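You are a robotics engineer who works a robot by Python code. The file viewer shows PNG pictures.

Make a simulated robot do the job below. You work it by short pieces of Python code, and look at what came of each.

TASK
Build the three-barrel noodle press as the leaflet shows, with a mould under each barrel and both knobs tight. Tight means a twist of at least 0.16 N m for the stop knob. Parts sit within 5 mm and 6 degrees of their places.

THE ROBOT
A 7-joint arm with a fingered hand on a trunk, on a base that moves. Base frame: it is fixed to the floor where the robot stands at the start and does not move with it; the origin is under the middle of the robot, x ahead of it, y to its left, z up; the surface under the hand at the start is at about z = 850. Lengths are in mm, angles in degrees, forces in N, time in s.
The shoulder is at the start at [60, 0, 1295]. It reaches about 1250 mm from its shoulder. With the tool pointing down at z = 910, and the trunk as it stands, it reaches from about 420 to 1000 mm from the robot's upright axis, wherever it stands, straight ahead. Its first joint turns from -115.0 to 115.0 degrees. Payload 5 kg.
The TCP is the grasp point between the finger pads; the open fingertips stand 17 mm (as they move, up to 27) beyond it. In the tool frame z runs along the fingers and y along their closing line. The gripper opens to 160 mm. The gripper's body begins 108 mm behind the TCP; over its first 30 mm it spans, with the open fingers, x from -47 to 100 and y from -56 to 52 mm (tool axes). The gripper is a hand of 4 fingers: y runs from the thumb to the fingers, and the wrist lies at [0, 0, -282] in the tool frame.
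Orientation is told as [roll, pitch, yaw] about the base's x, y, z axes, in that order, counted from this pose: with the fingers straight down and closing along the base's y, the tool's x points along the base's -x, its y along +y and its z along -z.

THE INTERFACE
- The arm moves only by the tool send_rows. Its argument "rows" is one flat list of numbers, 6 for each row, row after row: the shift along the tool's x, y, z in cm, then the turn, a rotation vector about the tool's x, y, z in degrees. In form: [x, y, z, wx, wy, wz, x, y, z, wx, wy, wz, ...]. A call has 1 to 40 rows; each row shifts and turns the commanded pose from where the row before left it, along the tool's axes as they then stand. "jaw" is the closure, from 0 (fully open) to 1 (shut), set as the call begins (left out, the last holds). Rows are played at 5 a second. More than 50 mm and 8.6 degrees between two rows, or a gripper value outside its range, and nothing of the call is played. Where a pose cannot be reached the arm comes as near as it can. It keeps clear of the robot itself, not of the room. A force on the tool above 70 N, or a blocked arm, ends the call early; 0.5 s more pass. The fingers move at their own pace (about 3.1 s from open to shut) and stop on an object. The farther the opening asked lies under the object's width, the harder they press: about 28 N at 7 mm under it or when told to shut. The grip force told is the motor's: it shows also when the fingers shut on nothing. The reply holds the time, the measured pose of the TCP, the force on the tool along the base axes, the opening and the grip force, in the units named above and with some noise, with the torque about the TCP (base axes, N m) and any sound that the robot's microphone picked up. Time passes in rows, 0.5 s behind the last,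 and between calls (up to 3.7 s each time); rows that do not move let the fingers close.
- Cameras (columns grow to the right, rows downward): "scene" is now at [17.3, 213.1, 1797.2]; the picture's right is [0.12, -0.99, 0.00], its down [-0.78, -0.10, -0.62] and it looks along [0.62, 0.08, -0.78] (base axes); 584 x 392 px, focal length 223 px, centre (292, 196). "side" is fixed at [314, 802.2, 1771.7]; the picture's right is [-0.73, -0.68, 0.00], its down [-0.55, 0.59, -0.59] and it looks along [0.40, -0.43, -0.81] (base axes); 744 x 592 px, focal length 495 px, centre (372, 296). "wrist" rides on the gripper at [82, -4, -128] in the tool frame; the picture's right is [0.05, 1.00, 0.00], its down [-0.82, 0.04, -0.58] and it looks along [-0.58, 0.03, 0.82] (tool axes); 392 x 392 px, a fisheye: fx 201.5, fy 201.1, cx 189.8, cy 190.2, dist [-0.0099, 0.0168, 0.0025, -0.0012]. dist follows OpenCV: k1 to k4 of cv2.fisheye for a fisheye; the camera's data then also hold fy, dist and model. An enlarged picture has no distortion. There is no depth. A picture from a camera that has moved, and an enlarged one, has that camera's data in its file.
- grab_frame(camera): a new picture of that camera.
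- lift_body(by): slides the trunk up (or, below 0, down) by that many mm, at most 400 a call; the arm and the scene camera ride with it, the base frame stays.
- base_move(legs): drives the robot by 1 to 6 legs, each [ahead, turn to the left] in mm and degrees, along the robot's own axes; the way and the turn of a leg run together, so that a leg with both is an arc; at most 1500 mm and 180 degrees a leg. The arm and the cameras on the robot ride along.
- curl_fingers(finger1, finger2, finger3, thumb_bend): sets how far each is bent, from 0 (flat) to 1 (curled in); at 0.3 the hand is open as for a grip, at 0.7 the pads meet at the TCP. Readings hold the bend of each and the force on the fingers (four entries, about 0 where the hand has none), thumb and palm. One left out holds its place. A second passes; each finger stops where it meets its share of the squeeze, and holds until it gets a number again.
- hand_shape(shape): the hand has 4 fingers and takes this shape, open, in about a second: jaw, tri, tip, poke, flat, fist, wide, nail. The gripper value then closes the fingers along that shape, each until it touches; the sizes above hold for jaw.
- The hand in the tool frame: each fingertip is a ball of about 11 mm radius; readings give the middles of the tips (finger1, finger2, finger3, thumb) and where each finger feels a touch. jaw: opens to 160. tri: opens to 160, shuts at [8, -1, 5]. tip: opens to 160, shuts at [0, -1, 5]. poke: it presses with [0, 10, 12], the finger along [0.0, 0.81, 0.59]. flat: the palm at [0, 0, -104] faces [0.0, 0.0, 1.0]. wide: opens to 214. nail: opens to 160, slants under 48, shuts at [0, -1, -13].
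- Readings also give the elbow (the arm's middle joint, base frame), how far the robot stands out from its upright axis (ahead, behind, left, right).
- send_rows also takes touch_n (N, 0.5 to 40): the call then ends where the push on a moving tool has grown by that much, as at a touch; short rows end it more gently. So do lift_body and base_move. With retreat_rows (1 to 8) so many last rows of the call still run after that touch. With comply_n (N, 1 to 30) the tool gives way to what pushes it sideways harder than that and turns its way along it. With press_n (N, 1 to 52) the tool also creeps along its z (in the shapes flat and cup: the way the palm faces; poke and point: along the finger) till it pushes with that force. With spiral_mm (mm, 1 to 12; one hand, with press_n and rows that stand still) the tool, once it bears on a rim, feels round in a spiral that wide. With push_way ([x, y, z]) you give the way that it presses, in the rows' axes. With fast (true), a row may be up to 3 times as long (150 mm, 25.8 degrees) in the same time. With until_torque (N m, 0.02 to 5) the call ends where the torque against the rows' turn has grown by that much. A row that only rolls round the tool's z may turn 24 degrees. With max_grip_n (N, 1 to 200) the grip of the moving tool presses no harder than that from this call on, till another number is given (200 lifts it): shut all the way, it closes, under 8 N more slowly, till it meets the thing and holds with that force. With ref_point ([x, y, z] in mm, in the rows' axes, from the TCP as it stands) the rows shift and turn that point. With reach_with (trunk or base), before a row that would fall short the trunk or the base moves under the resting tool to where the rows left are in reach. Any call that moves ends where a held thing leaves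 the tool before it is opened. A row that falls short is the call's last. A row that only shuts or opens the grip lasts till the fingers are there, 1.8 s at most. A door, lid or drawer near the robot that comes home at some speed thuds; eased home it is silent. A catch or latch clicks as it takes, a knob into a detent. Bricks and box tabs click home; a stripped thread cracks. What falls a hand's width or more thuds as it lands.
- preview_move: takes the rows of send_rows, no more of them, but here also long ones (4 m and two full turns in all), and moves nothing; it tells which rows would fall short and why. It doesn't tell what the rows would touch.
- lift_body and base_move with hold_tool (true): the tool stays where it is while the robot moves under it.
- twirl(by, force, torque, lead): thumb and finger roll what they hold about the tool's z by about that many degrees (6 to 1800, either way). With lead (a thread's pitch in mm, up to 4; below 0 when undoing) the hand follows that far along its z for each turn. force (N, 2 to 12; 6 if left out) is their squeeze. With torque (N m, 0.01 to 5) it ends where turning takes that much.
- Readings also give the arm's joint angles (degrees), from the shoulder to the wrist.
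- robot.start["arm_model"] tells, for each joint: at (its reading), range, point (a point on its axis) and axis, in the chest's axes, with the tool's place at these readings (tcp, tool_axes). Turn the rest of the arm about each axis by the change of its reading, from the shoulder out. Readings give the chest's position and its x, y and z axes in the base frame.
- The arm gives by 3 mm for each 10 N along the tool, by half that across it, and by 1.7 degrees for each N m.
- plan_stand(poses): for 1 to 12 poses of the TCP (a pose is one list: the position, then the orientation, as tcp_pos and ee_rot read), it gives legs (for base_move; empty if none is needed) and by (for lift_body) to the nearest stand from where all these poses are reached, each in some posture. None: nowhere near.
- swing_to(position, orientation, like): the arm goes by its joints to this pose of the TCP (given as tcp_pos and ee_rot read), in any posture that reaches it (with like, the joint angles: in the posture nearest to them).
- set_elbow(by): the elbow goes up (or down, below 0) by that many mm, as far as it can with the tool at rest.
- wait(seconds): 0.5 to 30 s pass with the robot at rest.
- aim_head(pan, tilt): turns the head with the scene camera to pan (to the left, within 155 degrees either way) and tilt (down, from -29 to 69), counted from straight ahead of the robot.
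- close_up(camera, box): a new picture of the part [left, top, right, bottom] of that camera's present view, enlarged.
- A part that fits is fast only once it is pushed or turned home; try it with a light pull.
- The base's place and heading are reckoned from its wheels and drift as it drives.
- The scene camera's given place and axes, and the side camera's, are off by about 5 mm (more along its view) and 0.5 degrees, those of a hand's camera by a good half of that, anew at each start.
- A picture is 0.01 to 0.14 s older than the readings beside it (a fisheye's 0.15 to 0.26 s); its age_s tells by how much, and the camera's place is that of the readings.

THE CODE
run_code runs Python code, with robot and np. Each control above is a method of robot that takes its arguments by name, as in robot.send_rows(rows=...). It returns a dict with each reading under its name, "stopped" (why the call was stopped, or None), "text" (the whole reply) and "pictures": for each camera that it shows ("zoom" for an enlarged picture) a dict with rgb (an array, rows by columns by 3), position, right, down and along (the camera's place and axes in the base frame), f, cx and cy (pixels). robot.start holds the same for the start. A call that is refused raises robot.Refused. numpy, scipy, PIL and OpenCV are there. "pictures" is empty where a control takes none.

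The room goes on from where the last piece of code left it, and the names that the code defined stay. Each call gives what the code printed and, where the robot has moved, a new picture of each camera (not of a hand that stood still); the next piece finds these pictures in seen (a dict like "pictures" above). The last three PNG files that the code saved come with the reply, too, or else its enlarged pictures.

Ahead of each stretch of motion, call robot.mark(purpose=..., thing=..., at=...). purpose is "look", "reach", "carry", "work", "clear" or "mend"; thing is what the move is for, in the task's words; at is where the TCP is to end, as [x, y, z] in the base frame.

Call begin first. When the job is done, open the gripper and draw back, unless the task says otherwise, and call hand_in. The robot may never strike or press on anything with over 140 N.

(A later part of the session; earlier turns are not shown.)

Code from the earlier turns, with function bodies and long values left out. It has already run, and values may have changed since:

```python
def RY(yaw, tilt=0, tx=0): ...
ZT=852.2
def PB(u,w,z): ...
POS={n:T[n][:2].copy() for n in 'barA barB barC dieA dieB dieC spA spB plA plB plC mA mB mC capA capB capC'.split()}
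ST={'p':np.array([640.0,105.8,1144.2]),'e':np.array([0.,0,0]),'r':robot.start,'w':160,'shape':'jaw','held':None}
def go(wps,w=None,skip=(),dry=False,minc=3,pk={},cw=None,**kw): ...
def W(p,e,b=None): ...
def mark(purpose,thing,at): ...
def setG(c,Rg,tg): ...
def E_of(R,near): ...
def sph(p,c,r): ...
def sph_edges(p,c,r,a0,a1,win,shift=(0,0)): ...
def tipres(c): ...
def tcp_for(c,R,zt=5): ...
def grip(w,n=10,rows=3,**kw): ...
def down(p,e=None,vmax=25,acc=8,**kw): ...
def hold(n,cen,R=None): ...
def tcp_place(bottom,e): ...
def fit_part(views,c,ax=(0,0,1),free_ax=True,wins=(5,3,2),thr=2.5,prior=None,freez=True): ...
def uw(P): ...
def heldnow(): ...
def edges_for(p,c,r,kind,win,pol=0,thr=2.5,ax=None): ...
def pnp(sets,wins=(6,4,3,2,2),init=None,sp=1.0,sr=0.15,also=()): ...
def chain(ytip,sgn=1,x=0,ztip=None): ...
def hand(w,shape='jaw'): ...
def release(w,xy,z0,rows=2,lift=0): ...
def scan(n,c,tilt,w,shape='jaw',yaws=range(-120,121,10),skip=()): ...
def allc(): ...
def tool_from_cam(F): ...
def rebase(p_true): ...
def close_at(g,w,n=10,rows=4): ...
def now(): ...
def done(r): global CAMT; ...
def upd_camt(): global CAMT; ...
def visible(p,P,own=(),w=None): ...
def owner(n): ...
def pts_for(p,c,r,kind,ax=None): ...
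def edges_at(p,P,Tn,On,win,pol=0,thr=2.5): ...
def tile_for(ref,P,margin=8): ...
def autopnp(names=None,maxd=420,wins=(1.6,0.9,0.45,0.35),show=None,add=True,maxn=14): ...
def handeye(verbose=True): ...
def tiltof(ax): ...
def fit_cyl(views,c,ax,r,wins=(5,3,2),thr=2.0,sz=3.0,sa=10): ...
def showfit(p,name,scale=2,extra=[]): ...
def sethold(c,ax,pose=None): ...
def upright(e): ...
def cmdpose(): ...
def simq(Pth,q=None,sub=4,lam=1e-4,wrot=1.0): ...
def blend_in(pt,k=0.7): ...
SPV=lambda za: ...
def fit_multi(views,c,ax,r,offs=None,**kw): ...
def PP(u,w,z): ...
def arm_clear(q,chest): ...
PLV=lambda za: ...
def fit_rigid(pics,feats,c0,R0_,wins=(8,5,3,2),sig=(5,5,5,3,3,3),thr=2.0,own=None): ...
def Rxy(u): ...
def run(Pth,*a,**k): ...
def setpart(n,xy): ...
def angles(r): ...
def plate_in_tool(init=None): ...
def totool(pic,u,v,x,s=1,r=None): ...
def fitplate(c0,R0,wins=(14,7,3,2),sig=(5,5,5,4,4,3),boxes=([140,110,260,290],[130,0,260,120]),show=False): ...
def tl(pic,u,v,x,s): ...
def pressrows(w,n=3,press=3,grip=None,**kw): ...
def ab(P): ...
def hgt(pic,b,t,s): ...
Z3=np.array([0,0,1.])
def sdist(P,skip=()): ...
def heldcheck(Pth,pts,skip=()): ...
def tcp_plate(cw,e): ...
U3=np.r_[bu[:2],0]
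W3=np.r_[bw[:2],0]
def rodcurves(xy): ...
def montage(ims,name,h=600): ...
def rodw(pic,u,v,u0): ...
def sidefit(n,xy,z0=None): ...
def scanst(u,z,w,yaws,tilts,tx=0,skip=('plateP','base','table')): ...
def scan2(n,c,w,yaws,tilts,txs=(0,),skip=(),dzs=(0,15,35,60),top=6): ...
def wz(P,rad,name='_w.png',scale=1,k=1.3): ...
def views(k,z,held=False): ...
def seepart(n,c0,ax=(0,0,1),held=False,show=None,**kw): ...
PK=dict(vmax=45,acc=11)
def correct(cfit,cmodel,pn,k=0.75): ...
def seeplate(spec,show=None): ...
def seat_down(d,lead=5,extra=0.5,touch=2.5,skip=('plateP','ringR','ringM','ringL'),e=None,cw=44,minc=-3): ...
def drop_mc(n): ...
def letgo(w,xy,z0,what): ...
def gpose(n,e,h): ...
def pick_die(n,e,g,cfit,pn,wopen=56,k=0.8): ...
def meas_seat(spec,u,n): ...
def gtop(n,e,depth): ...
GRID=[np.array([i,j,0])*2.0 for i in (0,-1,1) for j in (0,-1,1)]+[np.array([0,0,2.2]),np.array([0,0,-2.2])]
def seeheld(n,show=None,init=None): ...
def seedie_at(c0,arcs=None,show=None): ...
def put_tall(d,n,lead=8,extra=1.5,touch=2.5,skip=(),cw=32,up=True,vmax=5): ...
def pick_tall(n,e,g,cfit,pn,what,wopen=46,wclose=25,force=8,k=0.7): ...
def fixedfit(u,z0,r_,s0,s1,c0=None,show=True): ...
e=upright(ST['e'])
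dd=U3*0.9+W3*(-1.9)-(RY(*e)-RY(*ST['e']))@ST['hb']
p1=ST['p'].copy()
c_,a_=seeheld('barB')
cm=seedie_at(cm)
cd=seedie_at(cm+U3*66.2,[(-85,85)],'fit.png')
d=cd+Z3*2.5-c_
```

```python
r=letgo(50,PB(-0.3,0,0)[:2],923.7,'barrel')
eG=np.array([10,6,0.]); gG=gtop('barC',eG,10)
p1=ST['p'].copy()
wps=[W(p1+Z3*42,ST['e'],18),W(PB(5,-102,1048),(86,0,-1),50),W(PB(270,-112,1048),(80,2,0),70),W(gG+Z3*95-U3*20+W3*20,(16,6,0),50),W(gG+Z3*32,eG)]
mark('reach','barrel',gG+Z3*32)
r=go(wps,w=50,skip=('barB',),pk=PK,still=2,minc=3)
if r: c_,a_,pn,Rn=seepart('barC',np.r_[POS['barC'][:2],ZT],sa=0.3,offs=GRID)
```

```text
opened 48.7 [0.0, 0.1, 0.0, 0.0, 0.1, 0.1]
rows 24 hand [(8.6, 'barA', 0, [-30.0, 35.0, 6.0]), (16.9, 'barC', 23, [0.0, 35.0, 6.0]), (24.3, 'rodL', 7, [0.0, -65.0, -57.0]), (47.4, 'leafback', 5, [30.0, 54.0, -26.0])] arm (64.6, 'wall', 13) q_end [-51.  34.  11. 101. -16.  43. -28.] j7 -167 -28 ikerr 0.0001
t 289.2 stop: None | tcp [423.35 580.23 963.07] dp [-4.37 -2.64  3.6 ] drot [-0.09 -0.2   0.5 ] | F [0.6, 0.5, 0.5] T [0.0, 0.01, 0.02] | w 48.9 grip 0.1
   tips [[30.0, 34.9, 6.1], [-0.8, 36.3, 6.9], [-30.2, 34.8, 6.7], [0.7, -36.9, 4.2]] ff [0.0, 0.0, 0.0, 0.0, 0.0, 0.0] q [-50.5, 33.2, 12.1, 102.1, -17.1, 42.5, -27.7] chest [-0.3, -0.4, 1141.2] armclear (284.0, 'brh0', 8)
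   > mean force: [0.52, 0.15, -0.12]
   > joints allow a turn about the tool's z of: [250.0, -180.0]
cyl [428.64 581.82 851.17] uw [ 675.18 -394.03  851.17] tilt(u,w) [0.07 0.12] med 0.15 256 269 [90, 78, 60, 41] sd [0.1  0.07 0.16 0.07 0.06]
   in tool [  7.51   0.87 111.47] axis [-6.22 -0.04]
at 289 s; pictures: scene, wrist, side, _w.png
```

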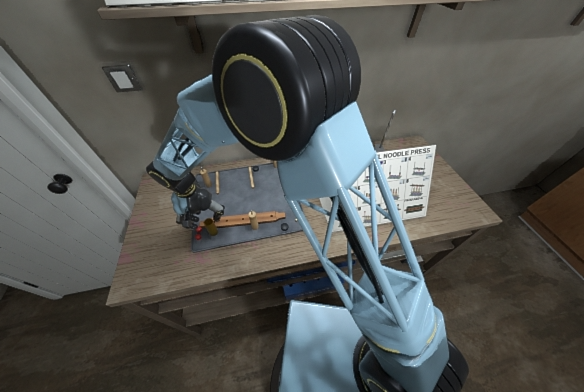

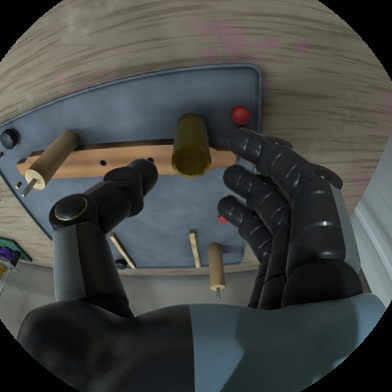

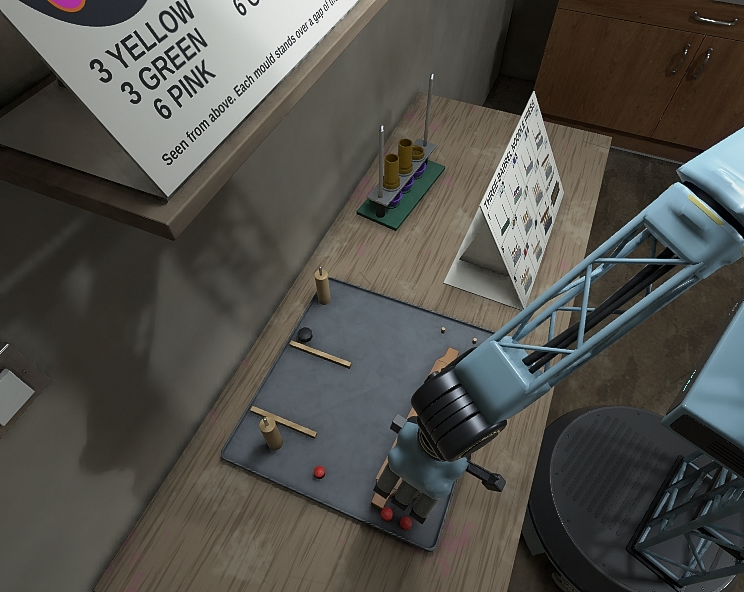

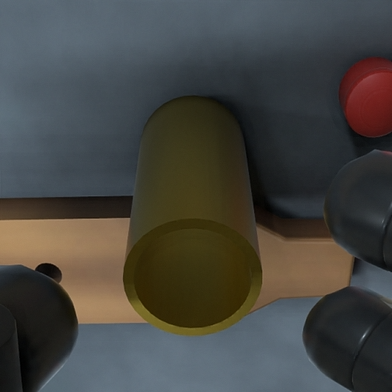

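```python
r=pick_tall('barC',eG,gG,c_,pn,'barrel',k=0.8)
if r:
    eS=upright(np.array([-73,6,0.])); print(eS); eS=np.array([-73,6,np.clip(eS[2],-3,1)]); hv=tcp_place(PB(-66.2+1,0,936.5+11),eS)
    p1=ST['p'].copy()
    wps=[W(p1+Z3*85-W3*3,ST['e'],40),W(PB(290,-128,1050),(-66,6,eS[2]),70),W(PB(-58,-112,1048),eS,55),W(hv+Z3*14-W3*12+U3*2,eS,14),W(hv,eS)]
    mark('carry','barrel',hv)
    r=go(wps,cw=32,pk=PK,still=3,skip=('table','beam'),minc=4)
if r:
    c_,a_=seeheld('barC')
    z=wz(PB(-0.3,0,1004),22)
    cm,_=fit_multi([(z,'c',80.3,17.52,'all'),(z,'c',80.3,14.75,'all')],PB(-0.3,0,923.7),(0,0,1),17.5,sa=0.01,sz=2,offs=GRID+[g*2 for g in GRID[1:9]])
    cd=seedie_at(cm-Z3*2.5+U3*(-65.9),[(-85,85)],'fit.png')
    d=cd+Z3*2.5-c_; print('seat-part',np.round([d@U3,d@W3,d[2]],2),'via neighbour',np.round([(cm-c_)@U3-65.9,(cm-c_)@W3,(cm-c_)[2]],2))
```

```text
true-cmd [-3.61 -1.85  4.37]
rows 5 hand [(40.5, 'capA', 4, [36.0, 32.0, 18.0])] arm (284.0, 'brh0', 8) q_end [-51.  37.  11. 102. -18.  40. -26.] j7 -27 -26 ikerr 0.0
t 290.6 stop: None | tcp [428.08 582.24 928.06] dp [ 0.36 -0.62  0.59] drot [-0.09 -0.2   0.5 ] | F [0.1, -0.3, -0.5] T [0.0, -0.01, 0.0] | w 46.8 grip 0.0
   tips [[30.1, 35.0, 6.3], [-0.1, 34.0, 5.8], [-29.5, 34.1, 5.7], [-0.3, -36.2, 4.3]] ff [0.0, 0.1, 0.0, 0.0, 0.0, 0.0] q [-50.9, 36.2, 11.3, 102.2, -18.3, 39.4, -26.8] chest [-0.3, -0.4, 1141.2] armclear (291.7, 'brh0', 7)
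   > joints allow a turn about the tool's z of: [250.0, -180.0]
cyl [428.17 582.98 850.25] uw [ 676.41 -394.26  850.25] tilt(u,w) [0.03 0.11] med 0.15 247 255 [82, 72, 60, 41] sd [0.1  0.06 0.13 0.06 0.05]
   in tool [ 8.71 -0.   75.91] axis [-6.25 -0.03]
true-cmd [ 1.11 -0.22  1.13]
t 291.8 stop: None | tcp [427.58 583.55 924.86] dp [-0.37  0.73 -2.84] drot [-0.09 -0.2   0.5 ] | F [-0.3, -0.4, -0.1] T [0.01, -0.01, -0.01] | w 31.4 grip 8.0
   tips [[30.1, 22.8, 4.8], [-0.1, 27.8, 6.1], [-29.9, 22.9, 5.3], [0.1, -25.5, 2.5]] ff [0.1, 3.5, 0.0, 0.0, 3.3, 0.0] q [-51.0, 36.3, 11.3, 102.3, -18.3, 39.2, -26.7] chest [-0.2, -0.3, 1141.2] armclear (292.8, 'brh0', 6)
   > mean force: [-0.12, -0.2, 0.01]
   > touch: [-, [-0.6, 20.4, 6.9], -, [1.1, -13.6, 4.3]]
   > joints allow a turn about the tool's z of: [250.0, -180.0]
cyl [428.9  583.04 852.91] uw [ 676.32 -393.53  852.91] tilt(u,w) [1.64 0.21] med 0.12 245 257 [80, 76, 60, 41] sd [0.1  0.06 0.13 0.07 0.05]
   in tool [ 7.5  -0.77 72.67] axis [-6.31  1.74]
[-73.19   6.32  -1.75]
rows 26 hand [(10.0, 'beamh', 0, [-1.0, -2.0, 63.0]), (11.0, 'barB', 24, [36.0, 25.0, 18.0]), (11.1, 'dieA', 25, [8.0, -8.0, 62.0]), (12.4, 'rodR', 23, [-30.0, 26.0, 6.0])] arm (90.0, 'wall', 13) q_end [ -2.  55. -10.  52.   3.  69. -22.] j7 -28 -4 ikerr 0.0
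t 297.8 stop: None | tcp [ 962.42  -63.97 1017.24] dp [ 1.1   1.14 -3.31] drot [ 0.09 -0.33  0.17] | F [0.0, -0.6, -2.2] T [-0.01, -0.03, -0.02] | w 27.1 grip 8.1
   tips [[30.1, 20.7, 5.7], [-0.4, 26.8, 7.9], [-30.1, 20.2, 5.5], [0.2, -26.3, 4.0]] ff [0.1, 4.8, 0.1, 0.0, 4.8, 0.1] q [-1.4, 55.2, -9.4, 52.1, 3.0, 68.8, -22.0] chest [0.0, -0.6, 1141.2] armclear (89.6, 'wall', 13)
   > mean force: [0.44, 0.03, -2.16]
   > touch: [-, [-1.2, 19.4, 5.1], -, [0.5, -14.2, 4.5]]
   > joints allow a turn about the tool's z of: [210.0, -160.0]
cyl [966.32 -65.06 943.92] uw [-66.16   3.44 943.92] tilt(u,w) [ 0.98 -0.21] med 0.13 246 272 [82, 90, 59, 41] sd [0.07 0.1  0.13 0.06 0.06]
   in tool [ 6.13 -0.62 73.57] axis [-5.2  2.1]
cyl [949.03   0.44 923.47] uw [  1.48  -0.4  923.47] tilt(u,w) [ 0. -0.] med 0.15 178 180 [90, 90] sd [0.03 0.03 0.11 0.01 0.01]
cyl [963.74 -63.31 921.26] uw [-63.92   1.26 921.26] tilt(u,w) [-0.02  0.  ] med 0.16 114 114 [57, 57] sd [0.08 0.12 0.33 0.19 0.19]
seat-part [  2.23  -2.18 -20.15] via neighbour [  1.73  -3.84 -20.44]
at 298 s; pictures: scene, wrist, side, _w.png, fit.png
```

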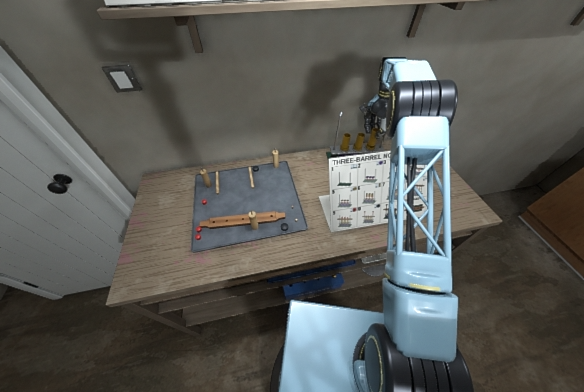

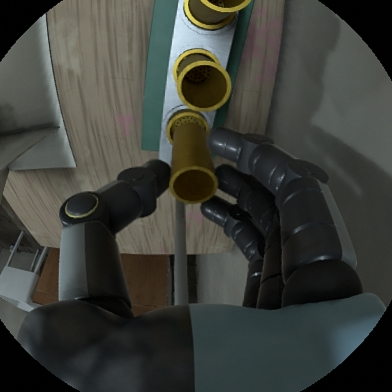

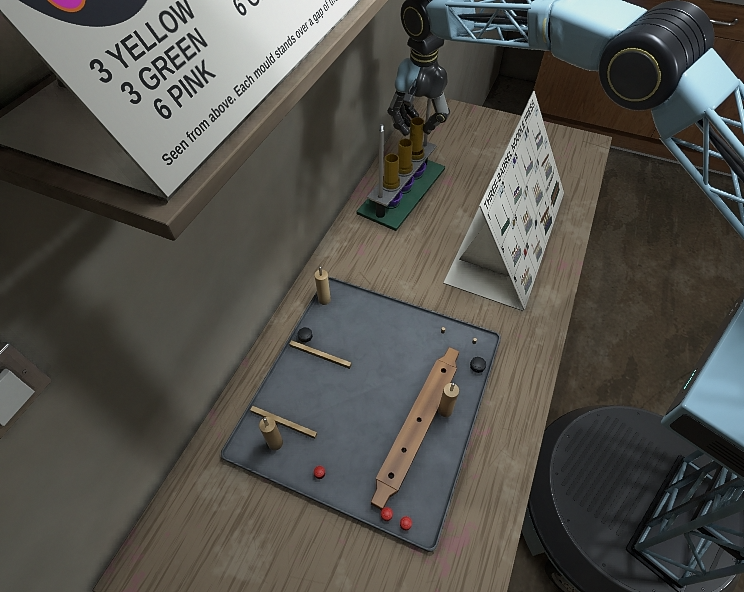

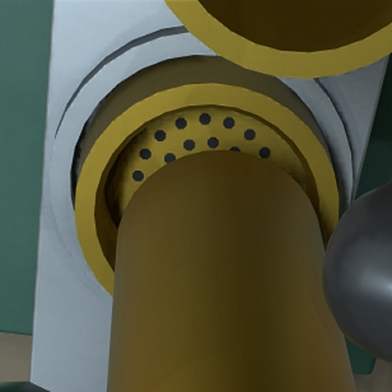

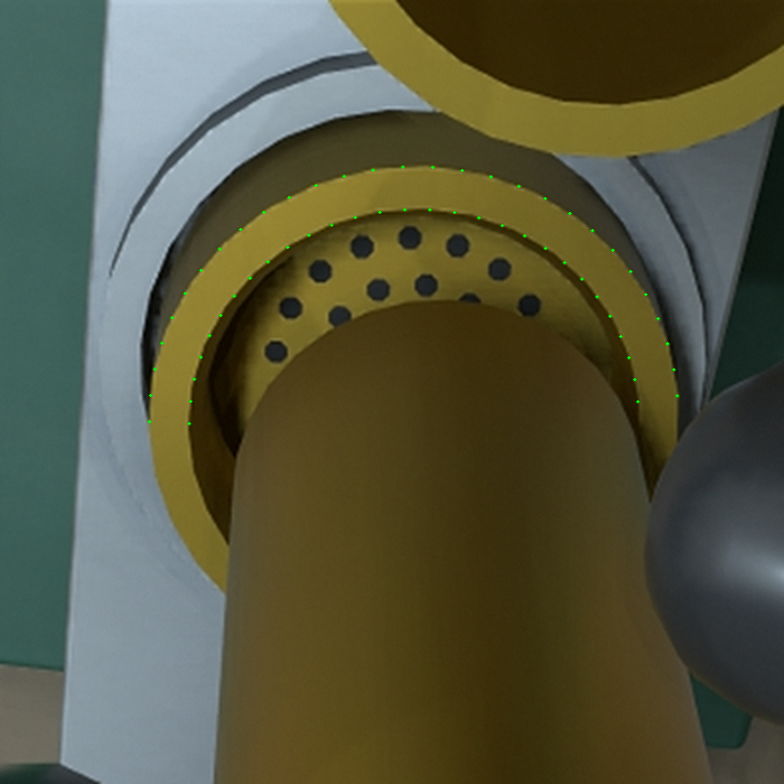

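```python
def step_to(dv,up=0.8,cw=32,skip=()):
    e=upright(ST['e']); e[0]=ST['e'][0]; e=ST['e']+(e-ST['e'])*up
    dd=dv-(RY(*e)-RY(*ST['e']))@ST['hb']
    return go([W(ST['p']+dd,e)],cw=cw,pk=dict(vmax=4,acc=3),skip=skip,minc=1,still=1)
r=step_to(U3*2.0-W3*2.9+Z3*(d[2]+12.8+2.8),skip=('dieA',))
def measR():
    global cm
    c_,a_=seeheld('barC'); z=wz(PB(-0.3,0,1004),22)
    cm,_=fit_multi([(z,'c',80.3,17.52,'all'),(z,'c',80.3,14.75,'all')],cm,(0,0,1),17.5,sa=0.01,sz=2,offs=GRID)
    cd=seedie_at(cm-Z3*2.5+U3*(-65.4)+W3*1.6,[(-85,85)],'fit.png')
    d=cd+Z3*2.5-c_; print('seat-part',np.round([d@U3,d@W3,d[2]],2),'via neighbour',np.round([(cm-c_)@U3-65.9,(cm-c_)@W3,(cm-c_)[2]],2)); return d
d=measR()
if np.linalg.norm(d[:2])<2.5 and d[2]<-13.5:
    r=put_tall(d-W3*0.7-U3*0.3,'barC',lead=0.7,skip=('dieA',),up=False,vmax=4)
    d=measR()
```

```text
rows 3 hand [(9.1, 'barB', 2, [30.0, 26.0, 6.0])] arm (91.4, 'wall', 13) q_end [ -1.  54.  -9.  54.   3.  68. -22.] j7 -22 -22 ikerr 0.0
t 298.8 stop: None | tcp [ 958.92  -62.45 1012.05] dp [ 0.94  2.16 -3.95] drot [ 0.03 -0.26  0.16] | F [-0.2, 0.7, -1.7] T [-0.02, -0.01, -0.01] | w 27.1 grip 8.0
   tips [[30.1, 20.7, 5.7], [-0.4, 26.8, 7.9], [-30.1, 20.2, 5.5], [0.2, -26.3, 4.0]] ff [0.0, 4.8, 0.0, 0.0, 4.8, 0.1] q [-1.2, 54.7, -9.0, 53.5, 3.3, 67.9, -22.3] chest [-0.1, -0.5, 1141.2] armclear (93.7, 'wall', 13)
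   > touch: [-, [-1.1, 18.4, 6.1], -, [1.7, -15.4, 4.0]]
   > joints allow a turn about the tool's z of: [210.0, -170.0]
cyl [962.93 -62.46 938.84] uw [-62.93   0.64 938.84] tilt(u,w) [ 0.21 -0.19] med 0.14 247 273 [82, 90, 60, 41] sd [0.07 0.11 0.13 0.06 0.06]
   in tool [ 6.01 -0.69 73.8 ] axis [-5.14  2.1 ]
cyl [948.88   1.45 923.52] uw [  2.5   -0.34 923.52] tilt(u,w) [0. 0.] med 0.17 177 180 [90, 90] sd [0.03 0.03 0.11 0.01 0.01]
cyl [963.36 -62.12 921.17] uw [-62.69   1.13 921.17] tilt(u,w) [-0.02  0.01] med 0.15 111 112 [55, 57] sd [0.08 0.12 0.33 0.19 0.19]
seat-part [  0.24   0.5  -15.17] via neighbour [ -0.47  -0.98 -15.32]
rows 6 hand [(8.6, 'barB', 1, [30.0, 26.0, 6.0])] arm (94.8, 'wall', 13) q_end [ -1.  55.  -9.  55.   3.  67. -22.] j7 -22 -22 ikerr 0.0
t 300.6 stop: stopped in row 7: the force on the tool changed by as much as was asked; the commanded pose now lies on the row's line, as far along as the tool got | tcp [959.58 -64.44 996.85] dp [ 0.94  1.   -1.  ] drot [ 0.03 -0.26  0.16] | F [0.2, 0.1, 0.0] T [-0.01, 0.03, 0.0] | w 27.1 grip 8.1
   tips [[30.1, 20.7, 5.7], [-0.4, 27.4, 6.1], [-30.1, 20.2, 5.5], [0.2, -26.3, 4.0]] ff [0.1, 5.2, 0.1, 0.0, 5.0, 0.1] q [-1.2, 55.4, -8.9, 54.0, 3.4, 66.7, -22.3] chest [-0.1, -0.7, 1141.2] armclear (92.9, 'wall', 13)
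   > touch: [-, [-0.9, 19.1, 5.5], -, [1.2, -14.5, 4.6]]
   > joints allow a turn about the tool's z of: [210.0, -170.0]
   > stopped in row 7: the force on the tool changed by as much as was asked; the commanded pose now lies on the row's line, as far along as the tool got
cyl [965.44 -66.77 922.71] uw [-67.65   2.24 922.71] tilt(u,w) [ 1.87 -0.28] med 0.39 242 273 [82, 90, 60, 41] sd [0.08 0.13 0.16 0.07 0.08]
   in tool [ 2.76 -0.64 74.96] axis [-3.49  2.17]
cyl [950.43   0.45 923.81] uw [  1.21   0.97 923.81] tilt(u,w) [0. 0.] med 0.17 178 180 [90, 90] sd [0.03 0.03 0.1  0.01 0.01]
cyl [964.9  -63.25 921.27] uw [-64.09   2.42 921.27] tilt(u,w) [-0.  0.] med 0.17 99 101 [49, 52] sd [0.08 0.15 0.37 0.19 0.2 ]
seat-part [3.56 0.18 1.06] via neighbour [ 2.96 -1.27  1.1 ]
at 301 s; pictures: scene, wrist, side, _w.png, fit.png
```

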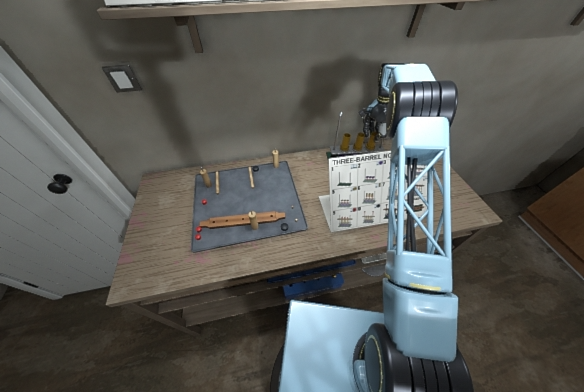

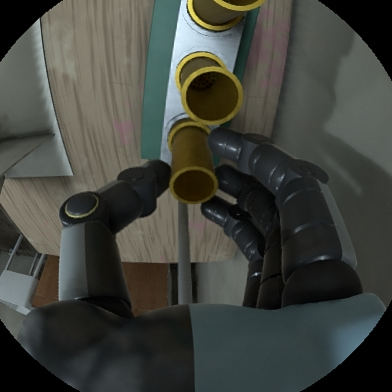

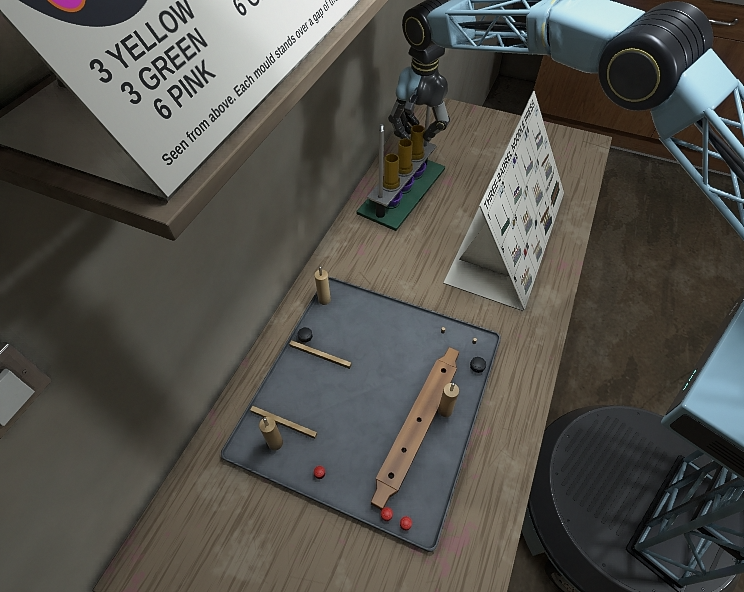

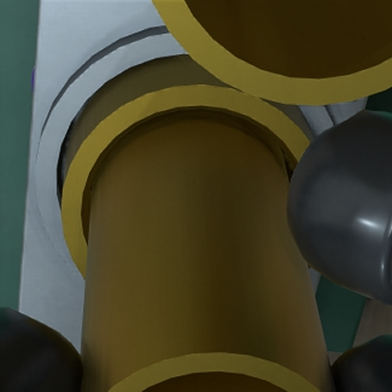

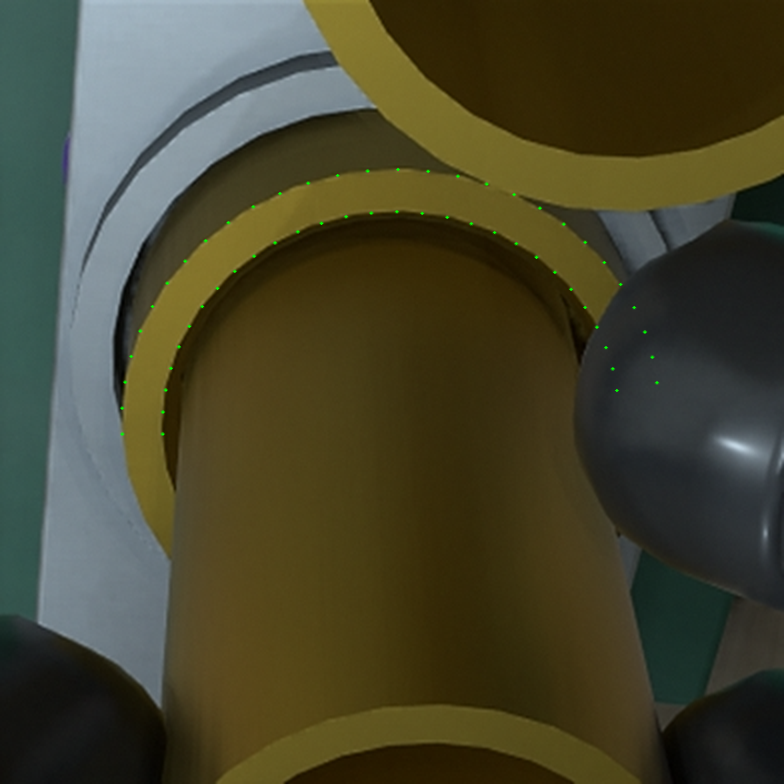

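```python
for n,tl_ in [('plA',3),('plB',0),('plC',-3)]: scan(n,np.r_[POS[n][:2],ZT+94.6-7],tl_,40,yaws=range(-105,31,10))
scanst(66.2,923.7+87.6+3,40,range(-90,-50,5),(-5,-3,0))
scanst(0,923.7+87.6+3,40,range(-90,-50,5),(0,))
scanst(-66.2,923.7+87.6+3,40,range(-90,-50,5),(0,3,5),skip=('plateP','base','table'))
```

```text
plA 3 jaw -105:3wall -95:2wall -85:4wall -75:8wall -65:9 -55:6wall -45:5wall -35:6wall -25:10 -15:15 -5:22 5:30 15:38 25:39 
plB 0 jaw -105:57 -95:57 -85:57 -75:57 -65:57 -55:57 -45:57 -35:57 -25:57 -15:57 -5:57 5:57 15:57 25:57 
plC -3 jaw -105:58 -95:58 -85:58 -75:58 -65:58 -55:59 -45:61 -35:62 -25:62 -15:62 -5:62 5:62 15:62 25:62 
u 66.2 tilt -5 -90:5barA -85:5barA -80:5barA -75:5barA -70:5barA -65:5barA -60:5barA -55:5rodL 
u 66.2 tilt -3 -90:5barA -85:5barA -80:5barA -75:5barA -70:5barA -65:5barA -60:5barA -55:5rodL 
u 66.2 tilt 0 -90:2rodL -85:3rodL -80:3rodL -75:3rodL -70:3rodL -65:2rodL -60:1rodL -55:1rodL 
u 0 tilt 0 -90:5barB -85:5barB -80:5barB -75:5barB -70:5barB -65:5barB -60:5barB -55:5barB 
u -66.2 tilt 0 -90:2rodR -85:3rodR -80:3rodR -75:3rodR -70:3rodR -65:2rodR -60:1rodR -55:1rodR 
u -66.2 tilt 3 -90:8 -85:9 -80:9 -75:9 -70:9 -65:8 -60:7 -55:4barB 
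u -66.2 tilt 5 -90:12 -85:13 -80:13 -75:13 -70:13 -65:10 -60:7 -55:4barB
at 301 s; pictures: none, as the robot has not moved
```

```python
_views0=views
def views(k,z,held=False):
    if k=='pl': return [(z,'c',94.6,13.96,[(-70,70),(110,150),(210,250)]),(z,'s',5,55 if held else 85,13.96),(z,'c',0.8,13.96,[(-60,60)])]
    return _views0(k,z,held)
r=letgo(48,PB(-66.4,0.8,0)[:2],923.7,'barrel')
eG=np.array([-69,3,-2.]); gG=gtop('plA',eG,7.5)
p1=ST['p'].copy()
wps=[W(p1+Z3*42+U3*3,ST['e'],18),W(PB(-52,-112,1050),(-73,5,-2),55),W(PB(240,-118,1045),eG,70),W(gG+Z3*75-W3*22-U3*10,eG,35),W(gG+Z3*30,eG)]
mark('reach','plunger',gG+Z3*30)
r=go(wps,w=46,skip=('barC',),pk=PK,still=2,minc=3)
if r: c_,a_,pn,Rn=seepart('plA',np.r_[POS['plA'][:2],ZT],sa=0.3,offs=GRID,show='fit.png')
```

```text
opened 47.3 [0.0, 0.1, 0.0, 0.0, 0.0, 0.1]
rows 18 hand [(10.5, 'rodR', 0, [-38.0, -0.0, -120.0]), (11.8, 'wall', 17, [-30.0, 61.0, -56.0]), (12.5, 'barB', 1, [30.0, 33.0, 6.0]), (15.3, 'plApin', 16, [0.0, 33.0, 6.0])] arm (52.4, 'wall', 11) q_end [-31.  54.  -6.  60.   2.  65.   6.] j7 -23 6 ikerr 0.0001
t 306.5 stop: None | tcp [839.93 399.55 972.25] dp [-0.55  0.8  -2.06] drot [-0.    0.    0.03] | F [0.3, 0.3, 0.5] T [-0.02, -0.01, 0.0] | w 45.9 grip 0.0
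   tips [[29.2, 32.5, 5.9], [0.5, 34.1, 6.1], [-30.0, 32.9, 6.8], [0.2, -35.2, 3.3]] ff [0.0, 0.1, 0.1, 0.1, 0.0, 0.0] q [-30.6, 54.0, -5.3, 59.8, 1.1, 64.6, 5.8] chest [0.1, 0.6, 1141.9] armclear (52.2, 'wall', 11)
   > mean force: [0.23, -0.11, -0.35]
   > joints allow a turn about the tool's z of: [190.0, -200.0]
cyl [840.67 397.6  851.07] uw [412.29 -27.16 851.07] tilt(u,w) [ 0.3  -0.01] med 0.25 160 176 [75, 60, 41] sd [0.1  0.14 0.37 0.07 0.09]
   in tool [  5.21  -6.36 120.11] axis [-2.93  2.17]
at 306 s; pictures: scene, wrist, side, _w.png, fit.png
```

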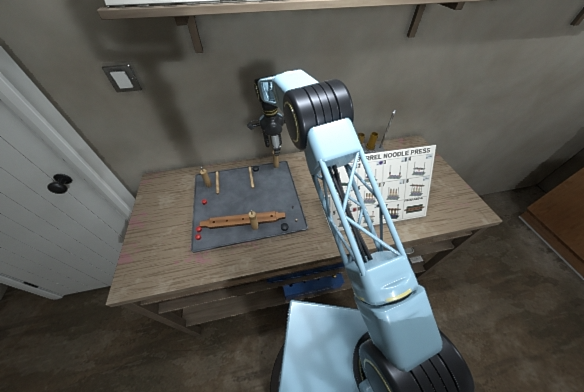

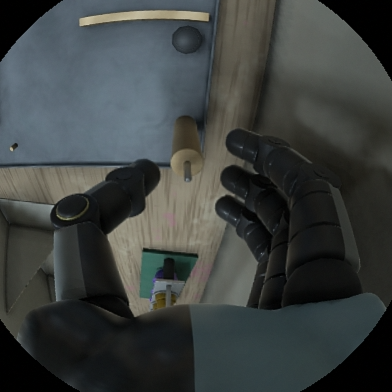

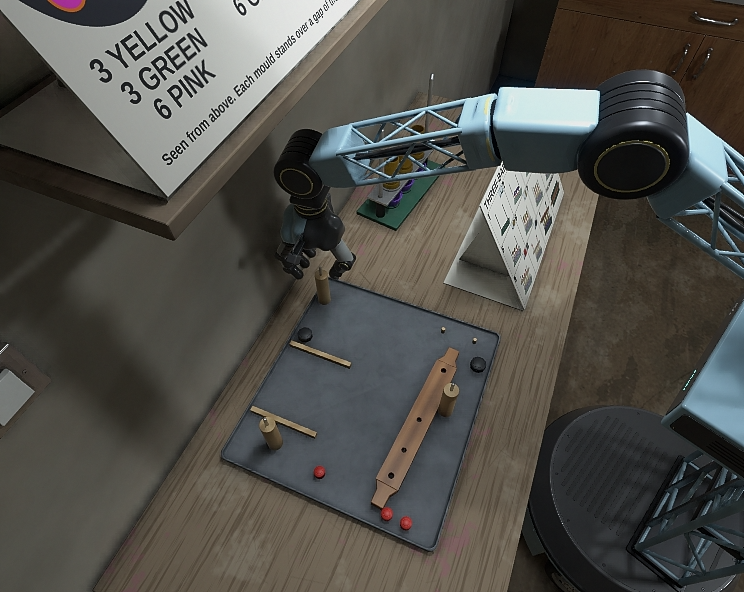

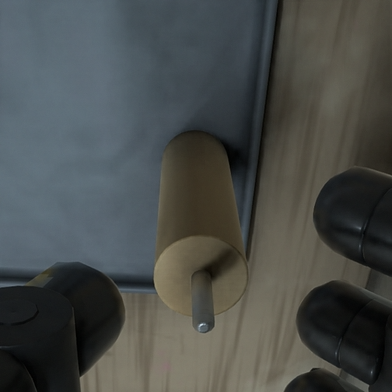

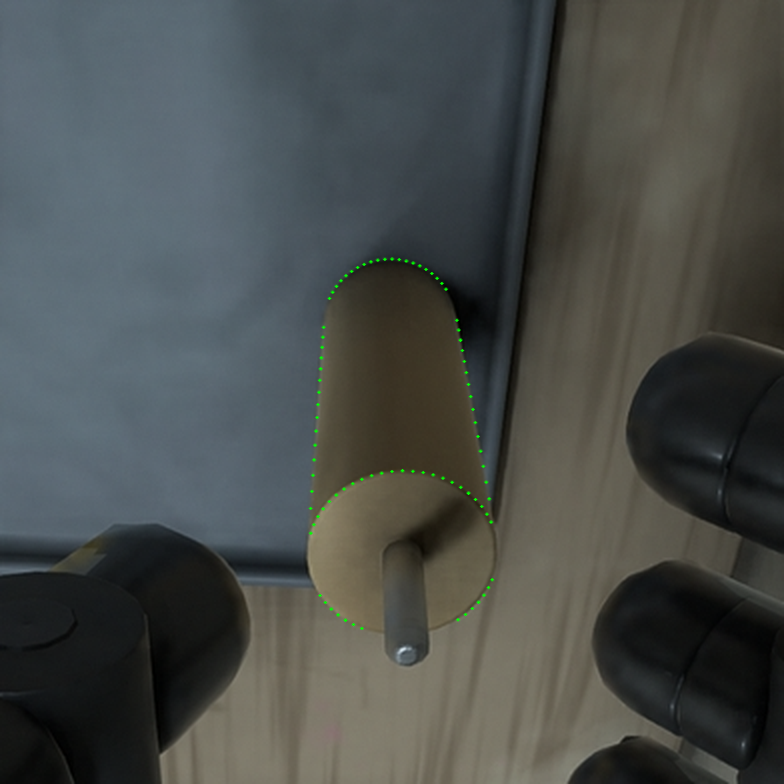

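```python
def seebarrel_at(c0,arcs=None,show=None,wide=False):
    z=wz(c0+Z3*80.3,21)
    V=[(z,'c',80.3,17.52,arcs or 'all'),(z,'c',80.3,14.75,arcs or 'all')]
    offs=[g*0.6 for g in GRID[:9]] if not wide else GRID+[g*2 for g in GRID[1:9]]
    c_,a_=fit_multi(V,c0,(0,0,1),17.5,sa=0.01,sz=0.5 if arcs else 2,offs=offs)
    if show: showfit(z,show)
    return c_
def carry_pl(n,u,e,w0=0):
    eS=upright(np.array(e,float)); print(eS); eS=np.array([e[0],e[1],np.clip(eS[2],-6,1)]); hv=tcp_place(PB(u,w0,1004+11),eS)
    p1=ST['p'].copy(); mid=(ST['e']+eS)/2
    wps=[W(p1+Z3*95-W3*(12 if uw(p1)[1]>-60 else 0),ST['e'],45),W(PB(255,-108,1105),mid*0.3+eS*0.7,70),W(PB(u+8,-88,1122),eS,50),W(hv+Z3*10-W3*12,eS,12),W(hv,eS)]
    mark('carry','plunger',hv)
    return go(wps,cw=26,pk=PK,still=3,skip=('table','beam'),minc=4)
r=pick_tall('plA',eG,gG,c_,pn,'plunger',wopen=40,wclose=18,k=0.8)
if r: r=carry_pl('plA',-66.2,(-75,3,-2),0.8)
if r:
    c_,a_=seeheld('plA')
    cm=seebarrel_at(PB(-0.3,0,923.7),wide=True); cb=seebarrel_at(cm-U3*66.2+W3*0.9,[(-85,85)],'fit.png')
    d=cb+Z3*80.3-c_; print('mouth-part',np.round([d@U3,d@W3,d[2]],2),'barrel-mid',np.round([(cb-cm)@U3,(cb-cm)@W3,(cb-cm)[2]],2))
```

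```text
true-cmd [ 0.98  1.78 -1.74]
rows 4 hand [(11.3, 'wall', 0, [-30.0, 61.0, -56.0])] arm (51.2, 'wall', 11) q_end [-31.  56.  -5.  61.   1.  62.   6.] j7 6 6 ikerr 0.0
t 307.6 stop: None | tcp [838.66 397.98 943.45] dp [-1.82 -0.77 -0.85] drot [-0.1  -0.03  0.03] | F [0.0, -0.3, 0.4] T [0.0, 0.02, -0.01] | w 40.5 grip 0.1
   tips [[29.8, 31.5, 5.6], [0.0, 32.4, 5.5], [-29.8, 29.9, 5.6], [-0.1, -31.6, 4.9]] ff [0.0, 0.1, 0.0, 0.0, 0.1, 0.1] q [-30.6, 55.2, -5.2, 61.0, 1.1, 62.1, 5.9] chest [0.1, 0.7, 1141.9] armclear (53.3, 'wall', 11)
   > joints allow a turn about the tool's z of: [190.0, -200.0]
cyl [838.34 399.7  848.92] uw [414.81 -29.02 848.92] tilt(u,w) [0.19 0.05] med 0.21 159 176 [75, 60, 41] sd [0.09 0.13 0.31 0.07 0.09]
   in tool [ 5.01 -4.41 93.77] axis [-2.85  2.13]
true-cmd [ 0.78 -0.02  1.89]
t 308.8 stop: None | tcp [838.26 398.98 942.86] dp [-2.37  0.24 -1.83] drot [-0.1  -0.03  0.03] | F [0.0, 0.1, 0.5] T [0.02, 0.01, 0.01] | w 24.0 grip 8.2
   tips [[29.3, 20.2, 6.2], [-0.3, 23.4, 7.5], [-30.0, 20.1, 5.4], [-0.5, -23.1, 2.7]] ff [0.1, 3.5, 0.0, 0.0, 3.4, 0.0] q [-30.6, 55.2, -5.2, 61.3, 1.1, 61.9, 5.9] chest [0.1, 0.7, 1141.9] armclear (54.1, 'wall', 11)
   > mean force: [-0.17, 0.1, 0.32]
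   > touch: [-, [0.1, 15.2, 6.6], -, [0.0, -12.0, 2.8]]
   > joints allow a turn about the tool's z of: [190.0, -200.0]
cyl [839.26 397.61 851.39] uw [412.58 -28.54 851.39] tilt(u,w) [1.53 1.85] med 0.25 157 174 [73, 60, 41] sd [0.09 0.13 0.31 0.07 0.1 ]
   in tool [ 3.53 -5.02 90.83] axis [-1.81  4.15]
[-75.09   1.81  -4.15]
rows 19 hand [(-0.6, 'rim3', 0, [2.0, 3.0, 81.0]), (9.9, 'rodR', 16, [-30.0, 23.0, 6.0]), (11.3, 'barC', 18, [1.0, -5.0, 81.0]), (17.2, 'wall', 1, [-30.0, 59.0, -56.0])] arm (48.3, 'shelf', 9) q_end [  0.  52.  -9.  48.   5.  76. -21.] j7 -23 6 ikerr 0.0
NOT RUN: clearance
at 309 s; pictures: scene, wrist, side, _w.png, fit.png
```

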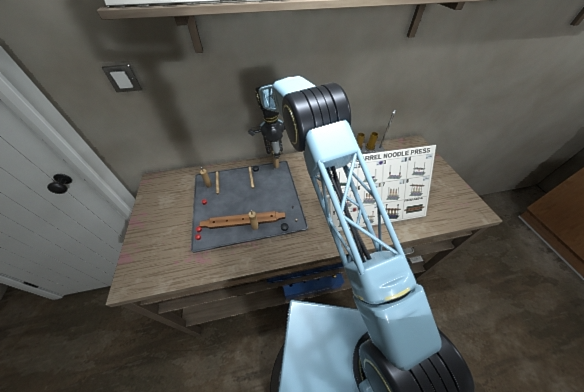

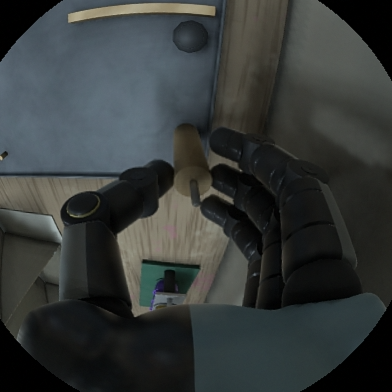

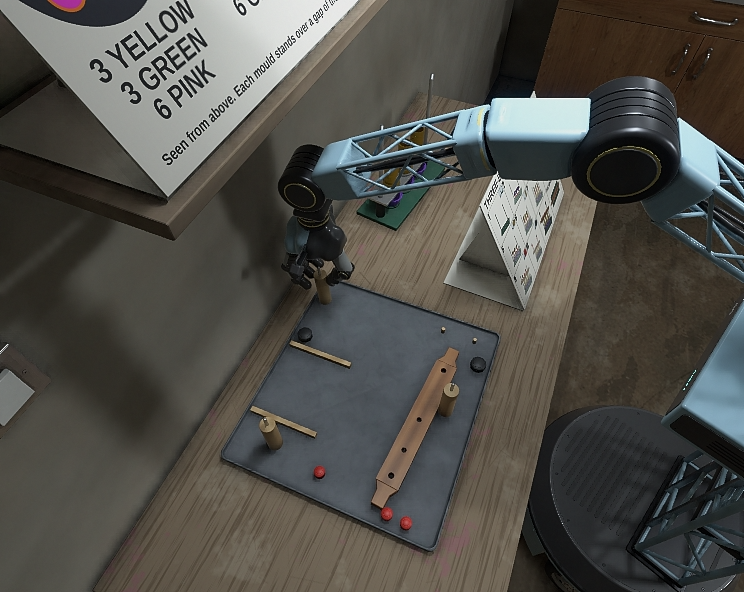

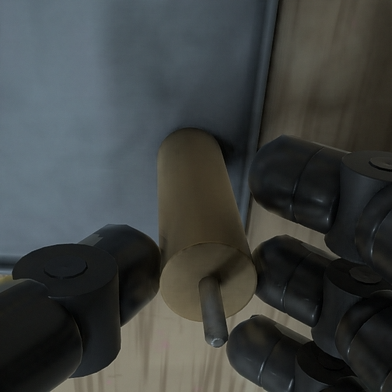

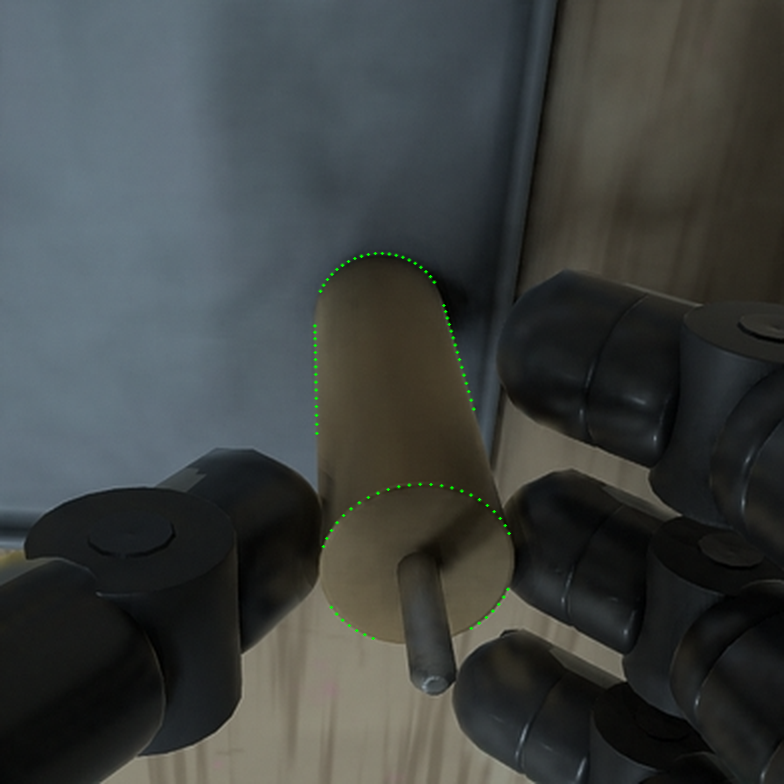

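```python
def carry_pl(n,u,e,w0=0):
    eS=upright(np.array(e,float)); print(eS); eS=np.array([e[0],e[1],np.clip(eS[2],-6,1)]); hv=tcp_place(PB(u,w0,1004+11),eS)
    p1=ST['p'].copy(); mid=(ST['e']+eS)/2
    wps=[W(p1+Z3*95-W3*(12 if uw(p1)[1]>-60 else 0),ST['e'],45),W(PB(255,-108,1105),mid*0.3+eS*0.7,70),W(PB(u+8,-88,1122),eS,50),W(hv+Z3*10-W3*12,eS,12),W(hv,eS)]
    mark('carry','plunger',hv)
    return go(wps,cw=26,pk=PK,still=3,skip=('table','beam','rim3'),minc=4)
r=carry_pl('plA',-66.2,(-75,2.5,-2),0.8)
if r:
    c_,a_=seeheld('plA')
    cm=seebarrel_at(PB(-0.3,0,923.7),wide=True); cb=seebarrel_at(cm-U3*66.2+W3*0.9,[(-85,85)],'fit.png')
    d=cb+Z3*80.3-c_; print('mouth-part',np.round([d@U3,d@W3,d[2]],2),'barrel-mid',np.round([(cb-cm)@U3,(cb-cm)@W3,(cb-cm)[2]],2))
```

```text
[-75.08   1.81  -4.15]
rows 19 hand [(9.3, 'rodR', 16, [-30.0, 23.0, 6.0]), (11.3, 'barC', 18, [1.0, -5.0, 81.0]), (14.1, 'wall', 0, [-30.0, 59.0, -56.0]), (36.5, 'rodL', 10, [-30.0, 47.0, -26.0])] arm (48.5, 'shelf', 9) q_end [  1.  52.  -8.  47.   6.  76. -22.] j7 -23 6 ikerr 0.0
t 313.5 stop: None | tcp [ 961.72  -64.84 1103.95] dp [-0.39  0.77 -2.07] drot [-0.08 -0.16  0.14] | F [-0.3, 0.1, -1.3] T [-0.01, 0.02, -0.02] | w 19.4 grip 4.4
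   tips [[30.1, 16.8, 5.9], [0.2, 23.5, 6.2], [-29.4, 17.5, 5.8], [-0.9, -23.0, 3.6]] ff [0.0, 4.6, 0.0, 0.1, 4.4, 0.1] q [0.8, 52.1, -7.7, 46.9, 5.3, 76.1, -21.7] chest [-0.2, 0.3, 1143.3] armclear (55.8, 'shelf', 8)
   > mean force: [0.17, -0.24, -0.58]
   > touch: [-, [-0.5, 15.4, 6.2], -, [-0.3, -12.7, 4.8]]
   > joints allow a turn about the tool's z of: [210.0, -160.0]
cyl [ 964.51  -66.34 1011.88] uw [ -67.05    1.41 1011.88] tilt(u,w) [ 1.44 -0.43] med 0.21 165 176 [75, 60, 41] sd [0.09 0.14 0.35 0.07 0.08]
   in tool [ 2.83 -4.73 91.66] axis [-1.23  4.03]
cyl [947.72  -0.26 922.73] uw [  1.05  -1.82 922.73] tilt(u,w) [-0. -0.] med 0.18 174 179 [89, 90] sd [0.03 0.02 0.18 0.01 0.01]
cyl [961.9  -64.22 922.71] uw [-64.45  -0.72 922.71] tilt(u,w) [-0.  0.] med 0.2 112 114 [57, 57] sd [0.05 0.1  0.37 0.01 0.01]
mouth-part [ 2.6  -2.14 -8.87] barrel-mid [-65.5    1.1   -0.03]
at 313 s; pictures: scene, wrist, side, _w.png, fit.png
```

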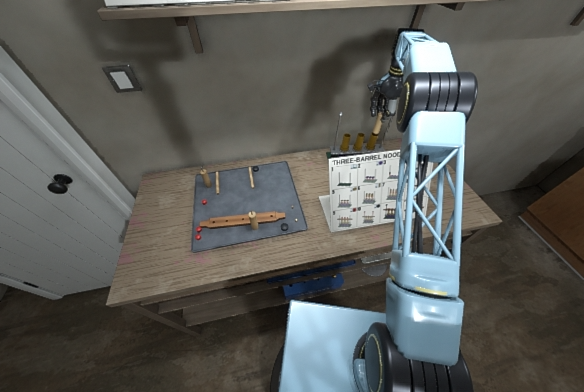

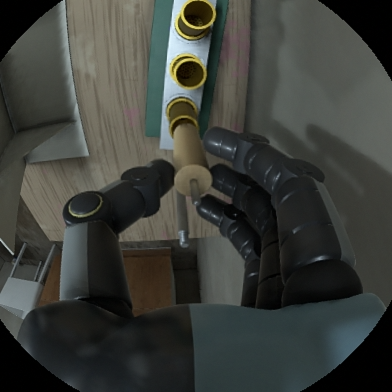

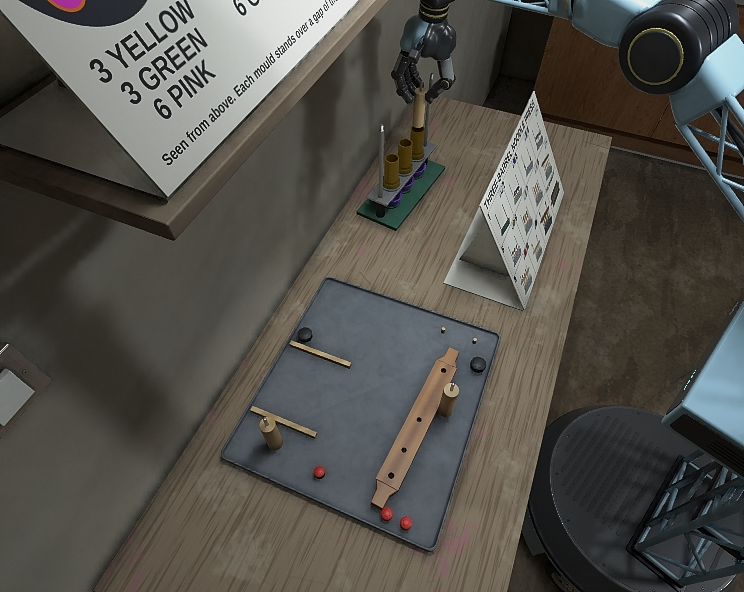

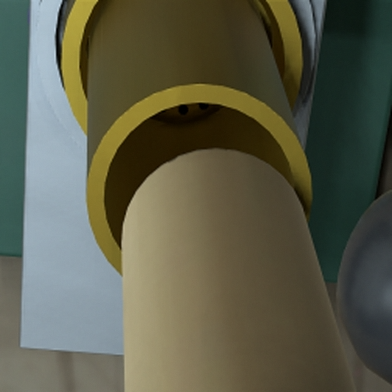

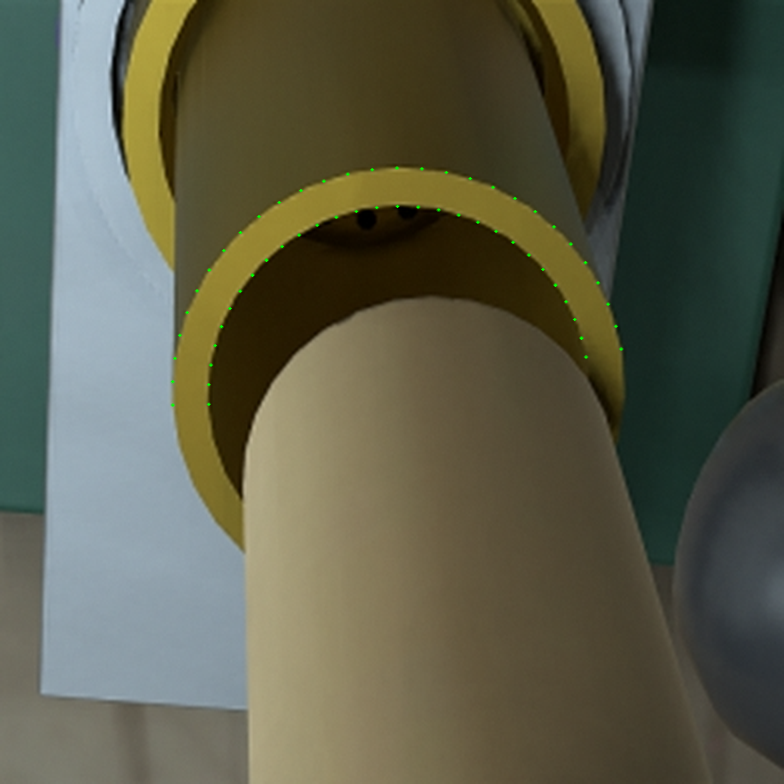

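```python
def meas_pl(n,cb0,cm0=None):
    c_,a_=seeheld(n); cb=seebarrel_at(cb0,[(-85,85)],'fit.png') if cm0 is None else None
    if cm0 is not None:
        cm=seebarrel_at(cm0[0],wide=True); cb=seebarrel_at(cm+cm0[1],[(-85,85)],'fit.png')
    d=cb+Z3*80.3-c_; print('mouth-part',np.round([d@U3,d@W3,d[2]],2)); return d,cb
rel=cb-cm
r=step_to(np.r_[d[:2],d[2]+2.5],up=0.85,cw=26,skip=('barC',))
d,cb=meas_pl('plA',cb,(cm,rel))
```

```text
rows 3 hand [(17.8, 'rodR', 2, [-30.0, 23.0, 6.0])] arm (58.9, 'shelf', 8) q_end [  1.  52.  -7.  48.   6.  76. -22.] j7 -22 -22 ikerr 0.0
t 314.7 stop: None | tcp [ 959.5   -65.43 1098.15] dp [-0.59 -0.31 -1.51] drot [ 0.03 -0.44  0.14] | F [-0.2, -0.2, -0.6] T [0.03, -0.04, -0.04] | w 19.4 grip 4.8
   tips [[30.1, 16.8, 5.9], [0.2, 23.5, 6.2], [-29.4, 17.5, 5.8], [-0.9, -23.0, 3.6]] ff [0.0, 4.5, 0.1, 0.1, 4.4, 0.0] q [1.2, 51.9, -7.3, 48.2, 5.9, 75.3, -22.1] chest [-0.0, 0.3, 1143.3] armclear (61.8, 'shelf', 8)
   > touch: [-, [0.4, 15.2, 6.2], -, [-0.1, -12.0, 5.2]]
   > joints allow a turn about the tool's z of: [210.0, -160.0]
cyl [ 962.1   -64.94 1007.02] uw [ -65.2    -0.67 1007.02] tilt(u,w) [ 0.56 -0.45] med 0.18 168 176 [75, 60, 41] sd [0.09 0.13 0.34 0.07 0.08]
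   in tool [ 2.81 -4.81 91.41] axis [-1.15  4.08]
cyl [947.55  -0.77 923.69] uw [  0.59  -2.1  923.69] tilt(u,w) [0. 0.] med 0.19 170 176 [86, 90] sd [0.03 0.02 0.18 0.01 0.01]
cyl [961.84 -64.85 923.8 ] uw [-65.05  -0.91 923.8 ] tilt(u,w) [-0.  0.] med 0.2 111 114 [57, 57] sd [0.06 0.1  0.37 0.01 0.01]
mouth-part [ 0.15 -0.24 -2.92]
at 315 s; pictures: scene, wrist, side, _w.png, fit.png
```

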